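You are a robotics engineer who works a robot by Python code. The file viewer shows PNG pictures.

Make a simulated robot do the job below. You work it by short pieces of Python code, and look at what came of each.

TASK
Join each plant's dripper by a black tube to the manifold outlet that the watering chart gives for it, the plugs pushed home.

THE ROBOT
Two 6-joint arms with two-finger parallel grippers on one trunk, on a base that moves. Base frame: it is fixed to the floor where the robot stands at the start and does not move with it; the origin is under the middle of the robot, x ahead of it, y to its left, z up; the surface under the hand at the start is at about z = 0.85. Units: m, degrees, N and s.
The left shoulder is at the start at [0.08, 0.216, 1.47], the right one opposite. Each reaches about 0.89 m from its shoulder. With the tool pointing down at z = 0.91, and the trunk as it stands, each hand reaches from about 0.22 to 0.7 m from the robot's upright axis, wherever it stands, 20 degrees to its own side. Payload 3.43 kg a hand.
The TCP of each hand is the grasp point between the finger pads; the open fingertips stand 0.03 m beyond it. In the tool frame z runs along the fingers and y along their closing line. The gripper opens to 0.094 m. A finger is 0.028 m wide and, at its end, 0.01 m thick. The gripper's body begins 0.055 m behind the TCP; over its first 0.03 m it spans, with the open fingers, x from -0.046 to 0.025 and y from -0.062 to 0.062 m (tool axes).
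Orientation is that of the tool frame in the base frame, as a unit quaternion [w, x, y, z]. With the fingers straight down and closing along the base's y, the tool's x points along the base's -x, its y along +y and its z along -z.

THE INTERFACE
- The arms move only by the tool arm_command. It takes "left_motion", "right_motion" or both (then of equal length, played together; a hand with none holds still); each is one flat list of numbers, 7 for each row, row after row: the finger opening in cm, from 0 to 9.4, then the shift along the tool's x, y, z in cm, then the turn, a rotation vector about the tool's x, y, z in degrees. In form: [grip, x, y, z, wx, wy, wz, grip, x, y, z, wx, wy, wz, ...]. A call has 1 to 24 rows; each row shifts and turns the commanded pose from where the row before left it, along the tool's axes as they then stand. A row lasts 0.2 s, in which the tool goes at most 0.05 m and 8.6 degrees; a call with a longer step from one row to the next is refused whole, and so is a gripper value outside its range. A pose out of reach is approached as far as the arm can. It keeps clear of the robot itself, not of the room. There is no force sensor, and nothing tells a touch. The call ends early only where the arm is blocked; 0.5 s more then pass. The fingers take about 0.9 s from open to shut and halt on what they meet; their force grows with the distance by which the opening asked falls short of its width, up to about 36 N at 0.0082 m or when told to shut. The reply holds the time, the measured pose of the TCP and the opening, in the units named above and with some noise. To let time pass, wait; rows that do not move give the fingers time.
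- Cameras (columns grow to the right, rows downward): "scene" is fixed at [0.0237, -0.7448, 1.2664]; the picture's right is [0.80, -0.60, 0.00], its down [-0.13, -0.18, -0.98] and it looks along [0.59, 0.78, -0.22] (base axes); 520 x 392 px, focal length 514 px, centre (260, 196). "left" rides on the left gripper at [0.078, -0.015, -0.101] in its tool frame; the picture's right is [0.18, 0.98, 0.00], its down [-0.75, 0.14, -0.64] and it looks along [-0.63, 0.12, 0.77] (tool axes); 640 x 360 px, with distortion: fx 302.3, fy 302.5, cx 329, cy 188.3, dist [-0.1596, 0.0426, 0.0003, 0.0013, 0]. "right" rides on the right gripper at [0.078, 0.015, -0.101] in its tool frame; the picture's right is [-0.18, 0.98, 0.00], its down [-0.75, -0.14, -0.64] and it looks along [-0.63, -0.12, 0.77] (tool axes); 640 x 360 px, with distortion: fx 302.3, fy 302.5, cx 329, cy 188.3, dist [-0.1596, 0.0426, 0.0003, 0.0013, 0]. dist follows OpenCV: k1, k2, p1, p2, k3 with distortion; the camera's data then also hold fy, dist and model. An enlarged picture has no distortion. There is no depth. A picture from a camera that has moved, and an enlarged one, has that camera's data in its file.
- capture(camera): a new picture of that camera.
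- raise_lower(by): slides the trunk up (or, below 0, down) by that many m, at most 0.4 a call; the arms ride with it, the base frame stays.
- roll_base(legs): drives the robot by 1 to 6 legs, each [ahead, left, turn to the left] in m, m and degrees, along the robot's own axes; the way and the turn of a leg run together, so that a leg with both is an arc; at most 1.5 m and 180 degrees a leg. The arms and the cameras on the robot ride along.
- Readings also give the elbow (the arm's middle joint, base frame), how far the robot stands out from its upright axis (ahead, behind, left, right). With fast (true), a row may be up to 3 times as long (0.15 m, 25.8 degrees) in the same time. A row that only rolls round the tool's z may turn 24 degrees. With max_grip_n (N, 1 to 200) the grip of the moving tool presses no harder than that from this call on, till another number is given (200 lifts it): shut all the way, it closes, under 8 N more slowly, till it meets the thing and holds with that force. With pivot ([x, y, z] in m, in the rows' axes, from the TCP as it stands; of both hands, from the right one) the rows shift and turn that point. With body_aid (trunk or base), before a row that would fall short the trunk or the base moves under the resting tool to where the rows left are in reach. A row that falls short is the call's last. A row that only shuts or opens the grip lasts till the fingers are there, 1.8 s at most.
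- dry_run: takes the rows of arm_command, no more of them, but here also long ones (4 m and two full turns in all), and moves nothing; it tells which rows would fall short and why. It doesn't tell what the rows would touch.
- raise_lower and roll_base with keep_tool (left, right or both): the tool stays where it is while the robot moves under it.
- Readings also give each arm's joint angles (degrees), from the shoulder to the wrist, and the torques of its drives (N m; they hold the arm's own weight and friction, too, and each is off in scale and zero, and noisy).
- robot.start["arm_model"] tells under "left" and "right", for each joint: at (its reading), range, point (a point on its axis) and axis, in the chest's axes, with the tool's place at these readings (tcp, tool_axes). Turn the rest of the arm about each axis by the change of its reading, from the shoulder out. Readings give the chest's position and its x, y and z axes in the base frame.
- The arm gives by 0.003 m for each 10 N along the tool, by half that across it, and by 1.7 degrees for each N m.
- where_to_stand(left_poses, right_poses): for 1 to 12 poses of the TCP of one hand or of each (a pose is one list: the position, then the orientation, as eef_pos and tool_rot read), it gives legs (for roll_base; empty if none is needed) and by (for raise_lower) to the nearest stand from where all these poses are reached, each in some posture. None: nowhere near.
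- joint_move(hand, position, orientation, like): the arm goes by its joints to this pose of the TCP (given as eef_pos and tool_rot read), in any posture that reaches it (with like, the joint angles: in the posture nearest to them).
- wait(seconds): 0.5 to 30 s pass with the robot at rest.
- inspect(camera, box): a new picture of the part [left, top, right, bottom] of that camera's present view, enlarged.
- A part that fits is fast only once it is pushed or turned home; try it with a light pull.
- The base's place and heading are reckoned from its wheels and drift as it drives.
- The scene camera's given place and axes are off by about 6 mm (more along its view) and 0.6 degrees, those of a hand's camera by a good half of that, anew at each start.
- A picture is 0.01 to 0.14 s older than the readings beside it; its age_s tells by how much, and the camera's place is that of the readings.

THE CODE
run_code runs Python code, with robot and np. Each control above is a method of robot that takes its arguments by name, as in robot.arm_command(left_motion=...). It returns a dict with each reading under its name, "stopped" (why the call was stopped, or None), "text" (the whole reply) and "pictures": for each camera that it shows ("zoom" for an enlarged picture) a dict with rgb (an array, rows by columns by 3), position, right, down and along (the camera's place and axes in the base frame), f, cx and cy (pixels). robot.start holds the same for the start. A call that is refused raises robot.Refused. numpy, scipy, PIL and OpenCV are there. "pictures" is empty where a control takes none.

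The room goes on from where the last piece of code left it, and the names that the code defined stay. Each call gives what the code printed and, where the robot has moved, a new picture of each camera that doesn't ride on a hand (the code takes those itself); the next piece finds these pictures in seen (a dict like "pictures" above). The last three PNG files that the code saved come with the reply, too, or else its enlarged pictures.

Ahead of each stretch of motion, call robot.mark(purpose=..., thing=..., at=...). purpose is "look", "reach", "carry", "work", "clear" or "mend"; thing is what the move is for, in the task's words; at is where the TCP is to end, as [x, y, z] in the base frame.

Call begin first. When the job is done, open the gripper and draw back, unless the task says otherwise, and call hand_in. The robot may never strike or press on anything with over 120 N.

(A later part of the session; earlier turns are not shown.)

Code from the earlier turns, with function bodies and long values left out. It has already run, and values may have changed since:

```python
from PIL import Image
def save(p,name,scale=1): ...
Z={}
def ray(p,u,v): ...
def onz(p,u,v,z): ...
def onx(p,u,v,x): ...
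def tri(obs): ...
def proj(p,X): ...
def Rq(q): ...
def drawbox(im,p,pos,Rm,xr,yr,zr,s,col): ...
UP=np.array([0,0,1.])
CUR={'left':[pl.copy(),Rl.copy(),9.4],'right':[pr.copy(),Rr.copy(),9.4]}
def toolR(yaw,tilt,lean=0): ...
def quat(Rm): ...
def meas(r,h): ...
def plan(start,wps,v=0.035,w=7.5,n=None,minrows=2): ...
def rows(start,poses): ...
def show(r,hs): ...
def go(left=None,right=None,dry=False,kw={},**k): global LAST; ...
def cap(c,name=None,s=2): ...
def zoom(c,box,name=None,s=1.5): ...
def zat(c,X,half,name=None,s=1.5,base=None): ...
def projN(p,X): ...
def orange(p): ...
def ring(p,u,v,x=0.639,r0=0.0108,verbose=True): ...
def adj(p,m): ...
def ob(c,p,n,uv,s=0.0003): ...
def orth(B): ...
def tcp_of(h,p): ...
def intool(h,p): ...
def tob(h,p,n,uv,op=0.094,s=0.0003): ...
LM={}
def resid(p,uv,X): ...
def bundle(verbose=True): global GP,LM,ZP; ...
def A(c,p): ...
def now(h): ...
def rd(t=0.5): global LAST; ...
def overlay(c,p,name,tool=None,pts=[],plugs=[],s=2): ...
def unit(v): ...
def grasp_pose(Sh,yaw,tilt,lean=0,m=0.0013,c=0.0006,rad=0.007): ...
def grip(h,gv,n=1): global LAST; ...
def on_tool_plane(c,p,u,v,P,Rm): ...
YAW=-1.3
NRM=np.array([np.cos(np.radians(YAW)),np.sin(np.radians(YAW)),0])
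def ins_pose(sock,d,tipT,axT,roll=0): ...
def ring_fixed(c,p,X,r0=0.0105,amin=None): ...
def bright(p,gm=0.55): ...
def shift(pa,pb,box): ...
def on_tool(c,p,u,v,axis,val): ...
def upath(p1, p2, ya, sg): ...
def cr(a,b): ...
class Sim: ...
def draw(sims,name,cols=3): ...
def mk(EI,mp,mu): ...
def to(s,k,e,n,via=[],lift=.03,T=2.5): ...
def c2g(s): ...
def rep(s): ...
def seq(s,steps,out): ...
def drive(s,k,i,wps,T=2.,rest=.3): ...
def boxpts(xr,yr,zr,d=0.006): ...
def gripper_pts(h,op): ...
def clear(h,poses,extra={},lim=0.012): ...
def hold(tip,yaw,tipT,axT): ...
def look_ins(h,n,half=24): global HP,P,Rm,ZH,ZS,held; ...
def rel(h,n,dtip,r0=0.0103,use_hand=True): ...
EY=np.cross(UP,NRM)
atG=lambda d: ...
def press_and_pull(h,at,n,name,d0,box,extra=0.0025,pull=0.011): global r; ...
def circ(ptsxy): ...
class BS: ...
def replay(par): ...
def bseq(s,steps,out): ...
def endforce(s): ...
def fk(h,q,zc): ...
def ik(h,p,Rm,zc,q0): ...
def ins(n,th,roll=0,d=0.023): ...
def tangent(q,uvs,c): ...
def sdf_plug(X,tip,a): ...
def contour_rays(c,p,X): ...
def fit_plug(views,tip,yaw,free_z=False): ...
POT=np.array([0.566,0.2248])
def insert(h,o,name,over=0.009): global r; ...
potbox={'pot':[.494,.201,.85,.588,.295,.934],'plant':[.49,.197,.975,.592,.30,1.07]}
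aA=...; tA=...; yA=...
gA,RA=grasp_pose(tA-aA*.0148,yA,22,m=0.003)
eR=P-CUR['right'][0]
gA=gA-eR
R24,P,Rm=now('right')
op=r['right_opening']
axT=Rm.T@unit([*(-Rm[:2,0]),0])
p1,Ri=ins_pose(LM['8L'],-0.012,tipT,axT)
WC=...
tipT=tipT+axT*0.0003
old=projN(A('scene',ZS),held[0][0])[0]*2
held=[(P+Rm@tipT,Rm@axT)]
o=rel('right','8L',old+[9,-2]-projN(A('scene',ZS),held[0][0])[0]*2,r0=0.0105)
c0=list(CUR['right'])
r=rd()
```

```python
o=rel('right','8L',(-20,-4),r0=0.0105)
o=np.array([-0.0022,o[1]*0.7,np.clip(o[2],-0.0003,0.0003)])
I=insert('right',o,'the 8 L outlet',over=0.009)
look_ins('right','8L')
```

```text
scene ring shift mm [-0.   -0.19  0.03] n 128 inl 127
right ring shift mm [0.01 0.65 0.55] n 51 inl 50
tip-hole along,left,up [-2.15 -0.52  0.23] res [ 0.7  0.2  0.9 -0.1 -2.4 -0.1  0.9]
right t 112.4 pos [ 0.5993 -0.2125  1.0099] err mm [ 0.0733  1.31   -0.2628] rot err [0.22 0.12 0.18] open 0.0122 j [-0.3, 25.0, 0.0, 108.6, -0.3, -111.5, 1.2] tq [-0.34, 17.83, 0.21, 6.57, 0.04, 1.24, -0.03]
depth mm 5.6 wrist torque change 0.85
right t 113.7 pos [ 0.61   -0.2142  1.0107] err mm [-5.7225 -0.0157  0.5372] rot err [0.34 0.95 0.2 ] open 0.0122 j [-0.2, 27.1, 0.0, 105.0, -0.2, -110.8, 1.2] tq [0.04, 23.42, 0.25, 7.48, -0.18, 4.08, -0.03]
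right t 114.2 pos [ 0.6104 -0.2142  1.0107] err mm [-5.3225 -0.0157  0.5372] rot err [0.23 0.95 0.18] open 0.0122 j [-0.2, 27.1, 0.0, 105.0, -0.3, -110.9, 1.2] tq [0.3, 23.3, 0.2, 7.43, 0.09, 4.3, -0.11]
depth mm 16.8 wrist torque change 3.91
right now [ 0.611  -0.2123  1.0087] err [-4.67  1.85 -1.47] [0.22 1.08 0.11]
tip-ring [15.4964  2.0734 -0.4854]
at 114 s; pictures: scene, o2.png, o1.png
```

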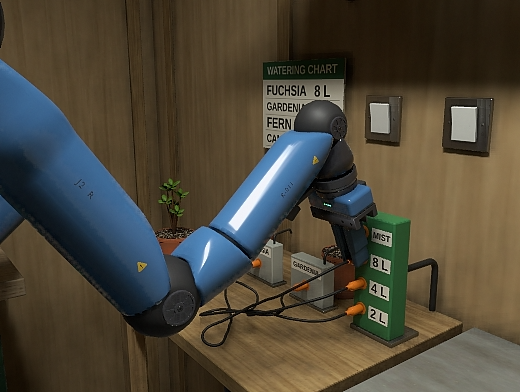

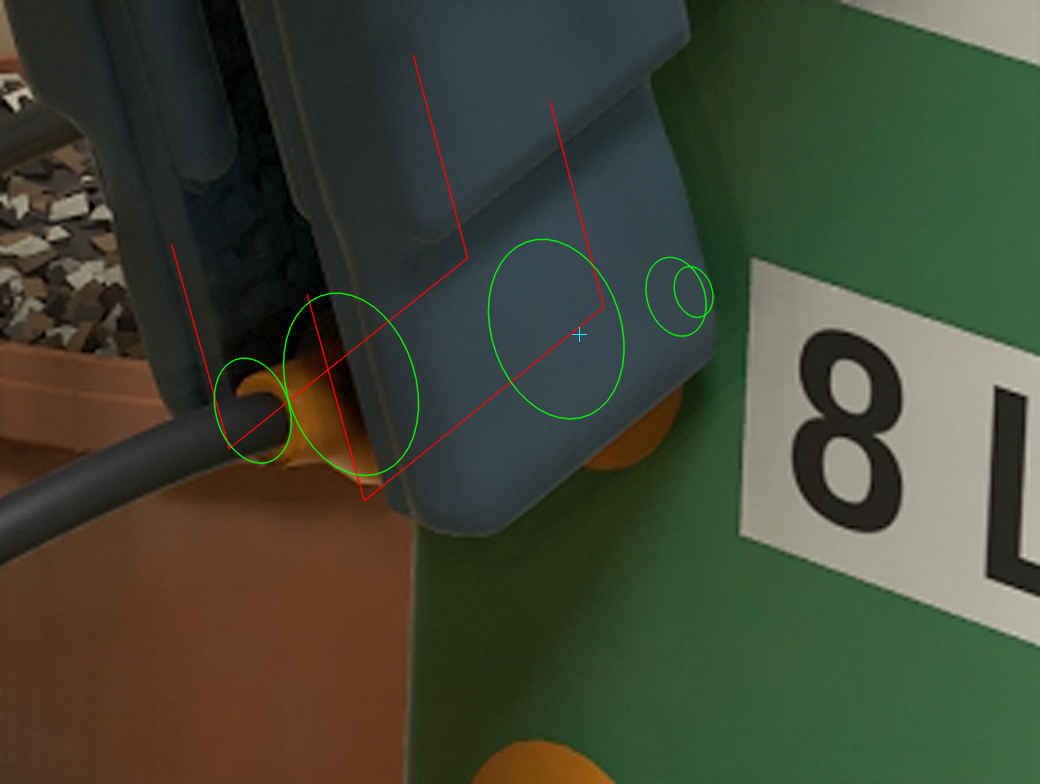

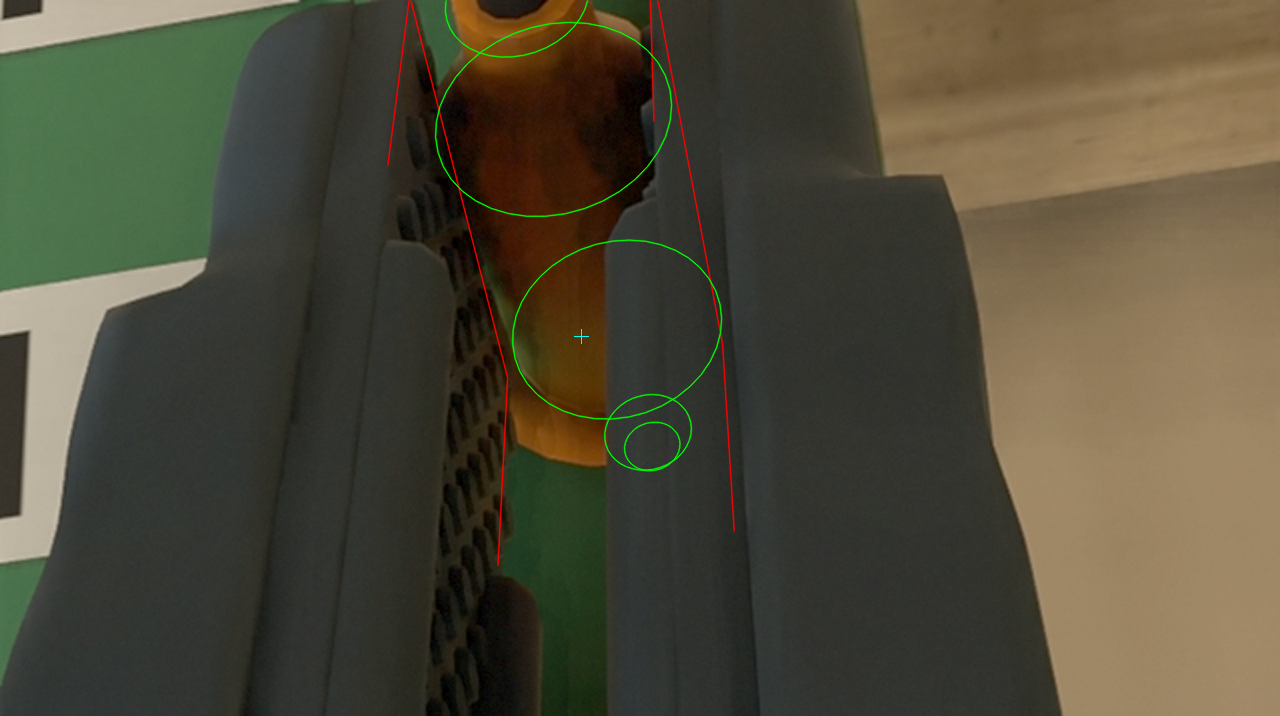

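```python
press_and_pull('right',I['at'],'8L','the 8 L outlet',0.0235,(118,180,192,245),extra=0,pull=0.0105)
```

```text
right t 115.1 pos [ 0.6087 -0.2146  1.0088] err mm [ 3.4748 -0.6539 -1.3628] rot err [ 0.2  -0.21  0.29] open 0.0123 j [-0.2, 25.9, 0.0, 107.0, -0.2, -110.3, 1.1] tq [0.54, 14.45, 0.23, 6.69, -0.17, -0.44, -0.07]
right t 115.6 pos [ 0.6084 -0.2147  1.0088] err mm [ 3.1748 -0.7539 -1.3628] rot err [ 0.33 -0.33  0.2 ] open 0.0125 j [-0.2, 25.8, 0.0, 107.0, -0.1, -110.1, 1.1] tq [0.69, 14.55, 0.24, 6.9, -0.21, -0.69, 0.0]
pulled: moved mm 0.11790995576557828 (array([0.5309, 5.6557], dtype=float32), 0.925)
at 116 s; pictures: scene, o2.png
```

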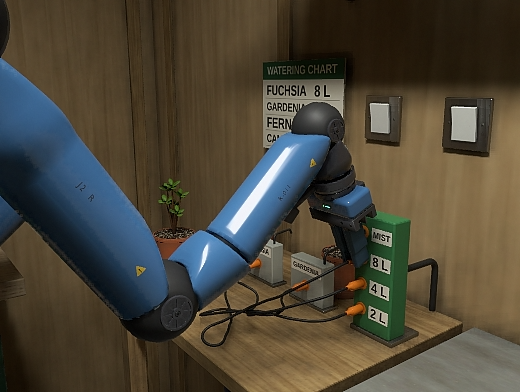

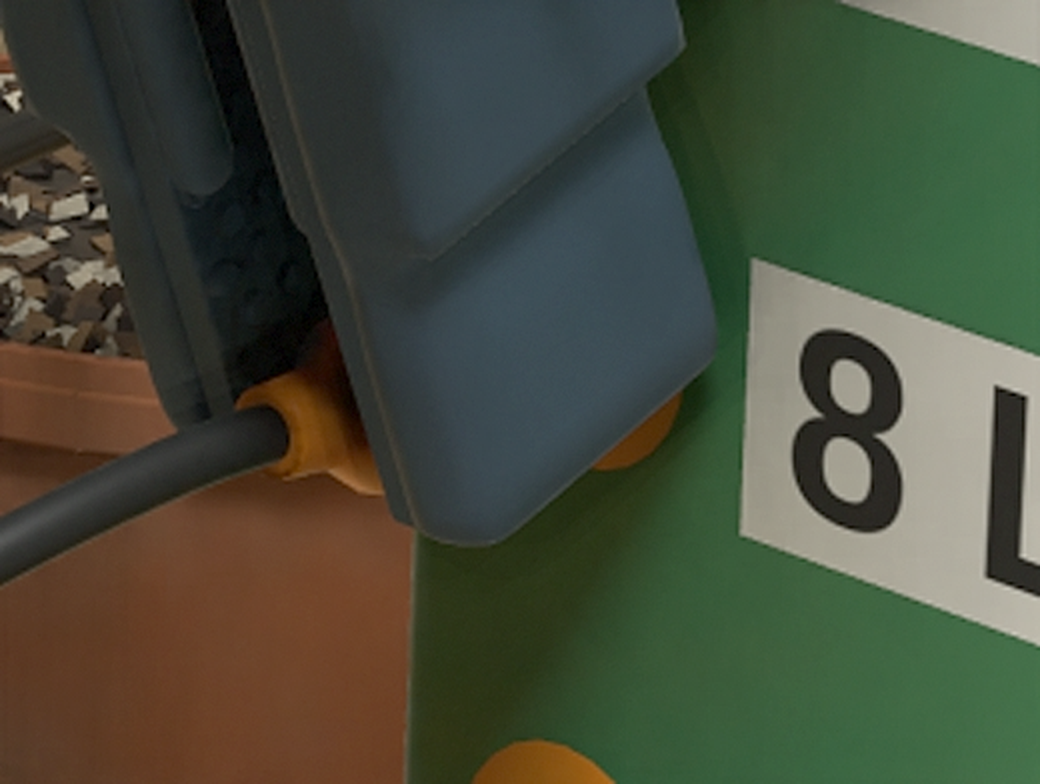

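```python
c0=list(CUR['right']);neutral=[c0[0]+NRM*0.0028,c0[1],2.6]
WR=[(neutral[0]+[-0.02,0,0.024],toolR(YAW,26),3.5),(neutral[0]+[-0.07,0,0.04],toolR(YAW,33),9.4)]
clear('right',plan(neutral,WR),{'plug8L':[.575,-.222,.975,.636,-.208,.989]})
r=go(right=WR,dry=True)
if 'every row' in r['text']:
    robot.mark(purpose='clear',thing='plug in the 8 L outlet',at=[float(x) for x in WR[-1][0]+[0,0,0.15]])
    r=go(right=[tuple(neutral)],n=1);r=grip('right',2.6)
    r=go(right=WR,v=0.025)
    R25=cap('right','r25')
    LAST=r=robot.raise_lower(by=0.15);r=rd(1.5);print(r['text'])
    Z['end']=zoom('scene',[130,200,420,385],'end',2.4)
```

```text
clearances {('fingers', 'manifold'): (10.7, 0), ('fingers', 'plug8L'): (7.0, 0)} of 4
4 rows: every row is in reach
right t 116.6 pos [ 0.6092 -0.2157  1.0084] err mm [ 1.1756 -1.6904 -1.7628] rot err [-0.19 -0.21 -0.14] open 0.0262 j [-0.4, 26.1, 0.0, 106.6, -0.8, -110.3, 1.4] tq [-0.22, 16.44, -0.05, 6.38, 0.0, 0.32, -0.01]
right t 117.0 pos [ 0.6094 -0.2154  1.0084] err mm [ 1.3756 -1.3904 -1.7628] rot err [-0.19 -0.21 -0.14] open 0.0262 j [-0.4, 26.1, 0.0, 106.6, -0.8, -110.3, 1.4] tq [-0.15, 15.69, -0.02, 6.04, 0.03, 0.48, 0.05]
right t 118.5 pos [ 0.54   -0.2142  1.0488] err mm [ 1.9756 -0.1904 -1.3628] rot err [ 0.14 -0.14  0.03] open 0.0939 j [-0.6, 15.9, 0.0, 129.1, -1.0, -111.8, 1.3] tq [0.08, 12.53, 0.22, 5.27, 0.02, 0.5, -0.02]
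time: 122.4
left_eef_pos: [0.4501, 0.3606, 1.1203]
left_tool_rot: [0.432, -0.157, 0.885, 0.076]
left_opening: 0.0942
left_joint angles: [22.4, -14.1, 0.0, 136.7, 2.1, -70.6, -2.0]
left_joint torques: [0.74, 4.71, 1.32, 8.13, -0.13, 1.01, -0.07]
left_elbow: [0.0328, 0.1948, 1.1062]
right_eef_pos: [0.5381, -0.2141, 1.1989]
right_tool_rot: [0.285, 0.012, 0.958, -0.002]
right_opening: 0.0939
right_joint angles: [-0.6, 16.3, 0.0, 129.4, -1.0, -112.6, 1.3]
right_joint torques: [0.08, 12.5, 0.02, 5.81, 0.08, 0.59, 0.01]
right_elbow: [0.2177, -0.2129, 1.13]
trunk travel left (down, up): [-0.801, 0.039]
robot x, y, heading: [0.0017, -0.0002, -0.0]
stands out: [0.569, 0.332, 0.425, 0.304]
chest position: [-0.0001, -0.0001, 1.4662]
chest axes: [[1.0, 0.0, -0.0002], [0.0, 1.0, 0.0], [0.0002, 0.0, 1.0]]
at 122 s; pictures: scene, r25.png, end.png
```

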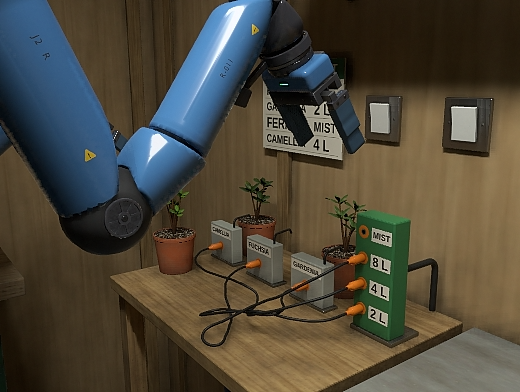

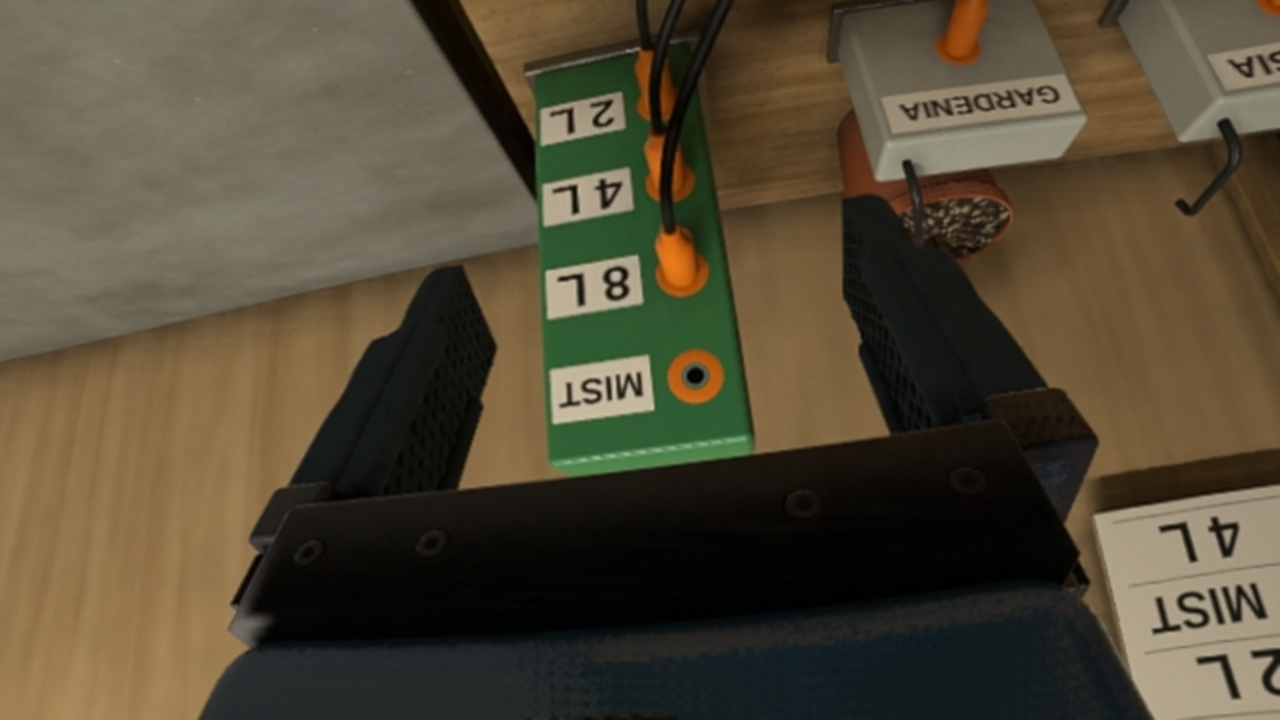

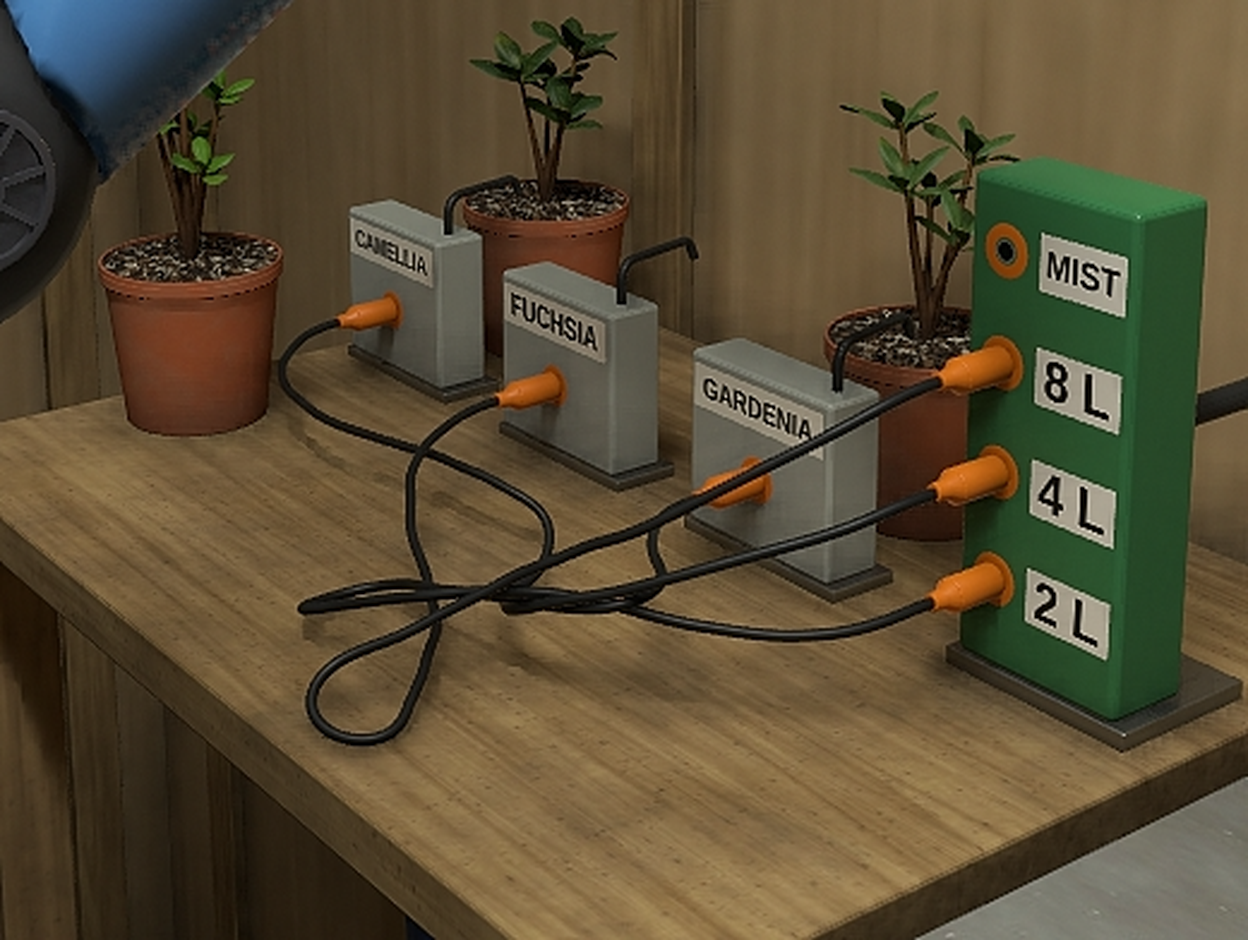

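```python
ims=[]
for n in ['8L','4L','2L','C','F','G']:
    z=zat('scene',LM[n]-NRM*.015,22);overlay('scene',bright(z,.8),'tmp_'+n,plugs=[(LM[n]+NRM*.0146,NRM)],s=1);ims.append(np.array(Image.open('tmp_'+n+'.png')))
Image.fromarray(np.vstack([np.hstack(ims[:3]),np.hstack(ims[3:])])).save('all.png')
q=A('scene',Z['end']);c_=circ([onz(q,u/2.4,v/2.4,.8496) for u,v in [(129,421),(150,432),(190,436),(240,429),(265,413)]]);print(c_,np.linalg.norm(c_[0][:2]-POT))
z=zat('scene',[.541,.248,.89],40);overlay('scene',z,'potend',pts=[[.541+rr*np.cos(t),.248+rr*np.sin(t),zz] for t in np.linspace(0,6.28,16) for rr,zz in[(.037,.8496),(.047,.932)]],s=1.5)
Image.open('all.png').save('all2.png')
```

```text
(array([0.538 , 0.2473, 0.0364]), array([ 0.0003, -0.0003, -0.0004,  0.0007, -0.0004])) 0.03595475483031399
at 122 s; pictures: all.png, potend.png, all2.png
```

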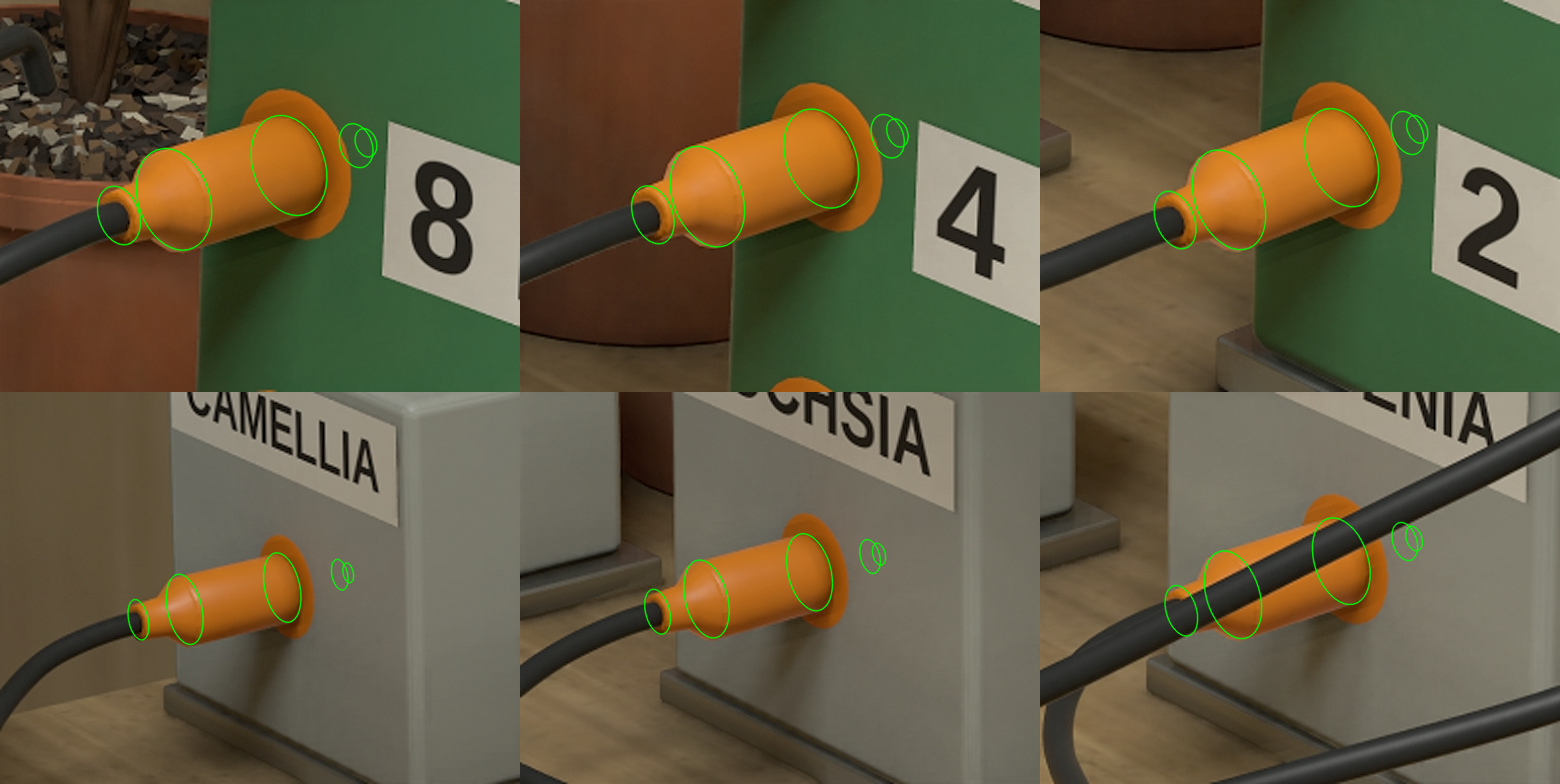

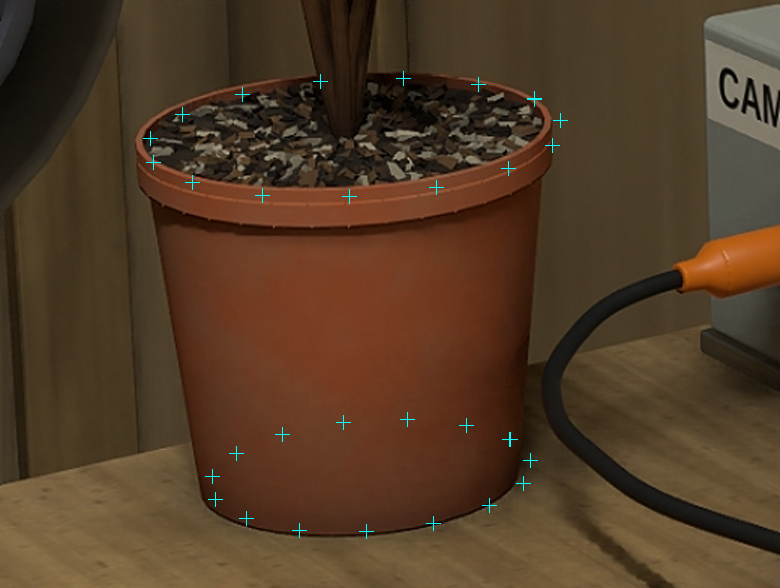

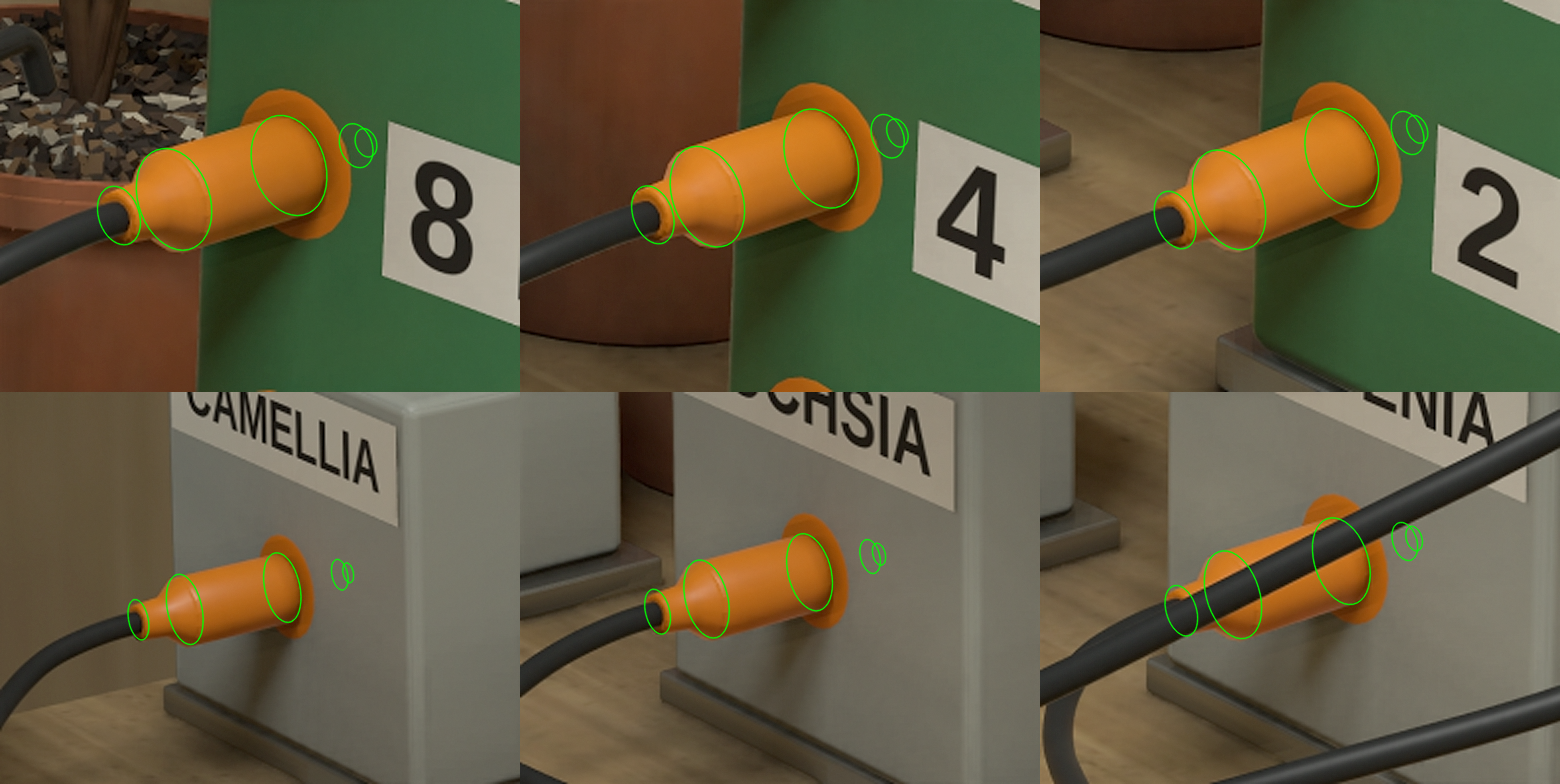

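Request:
hand_in()

```text
Handed in.
```

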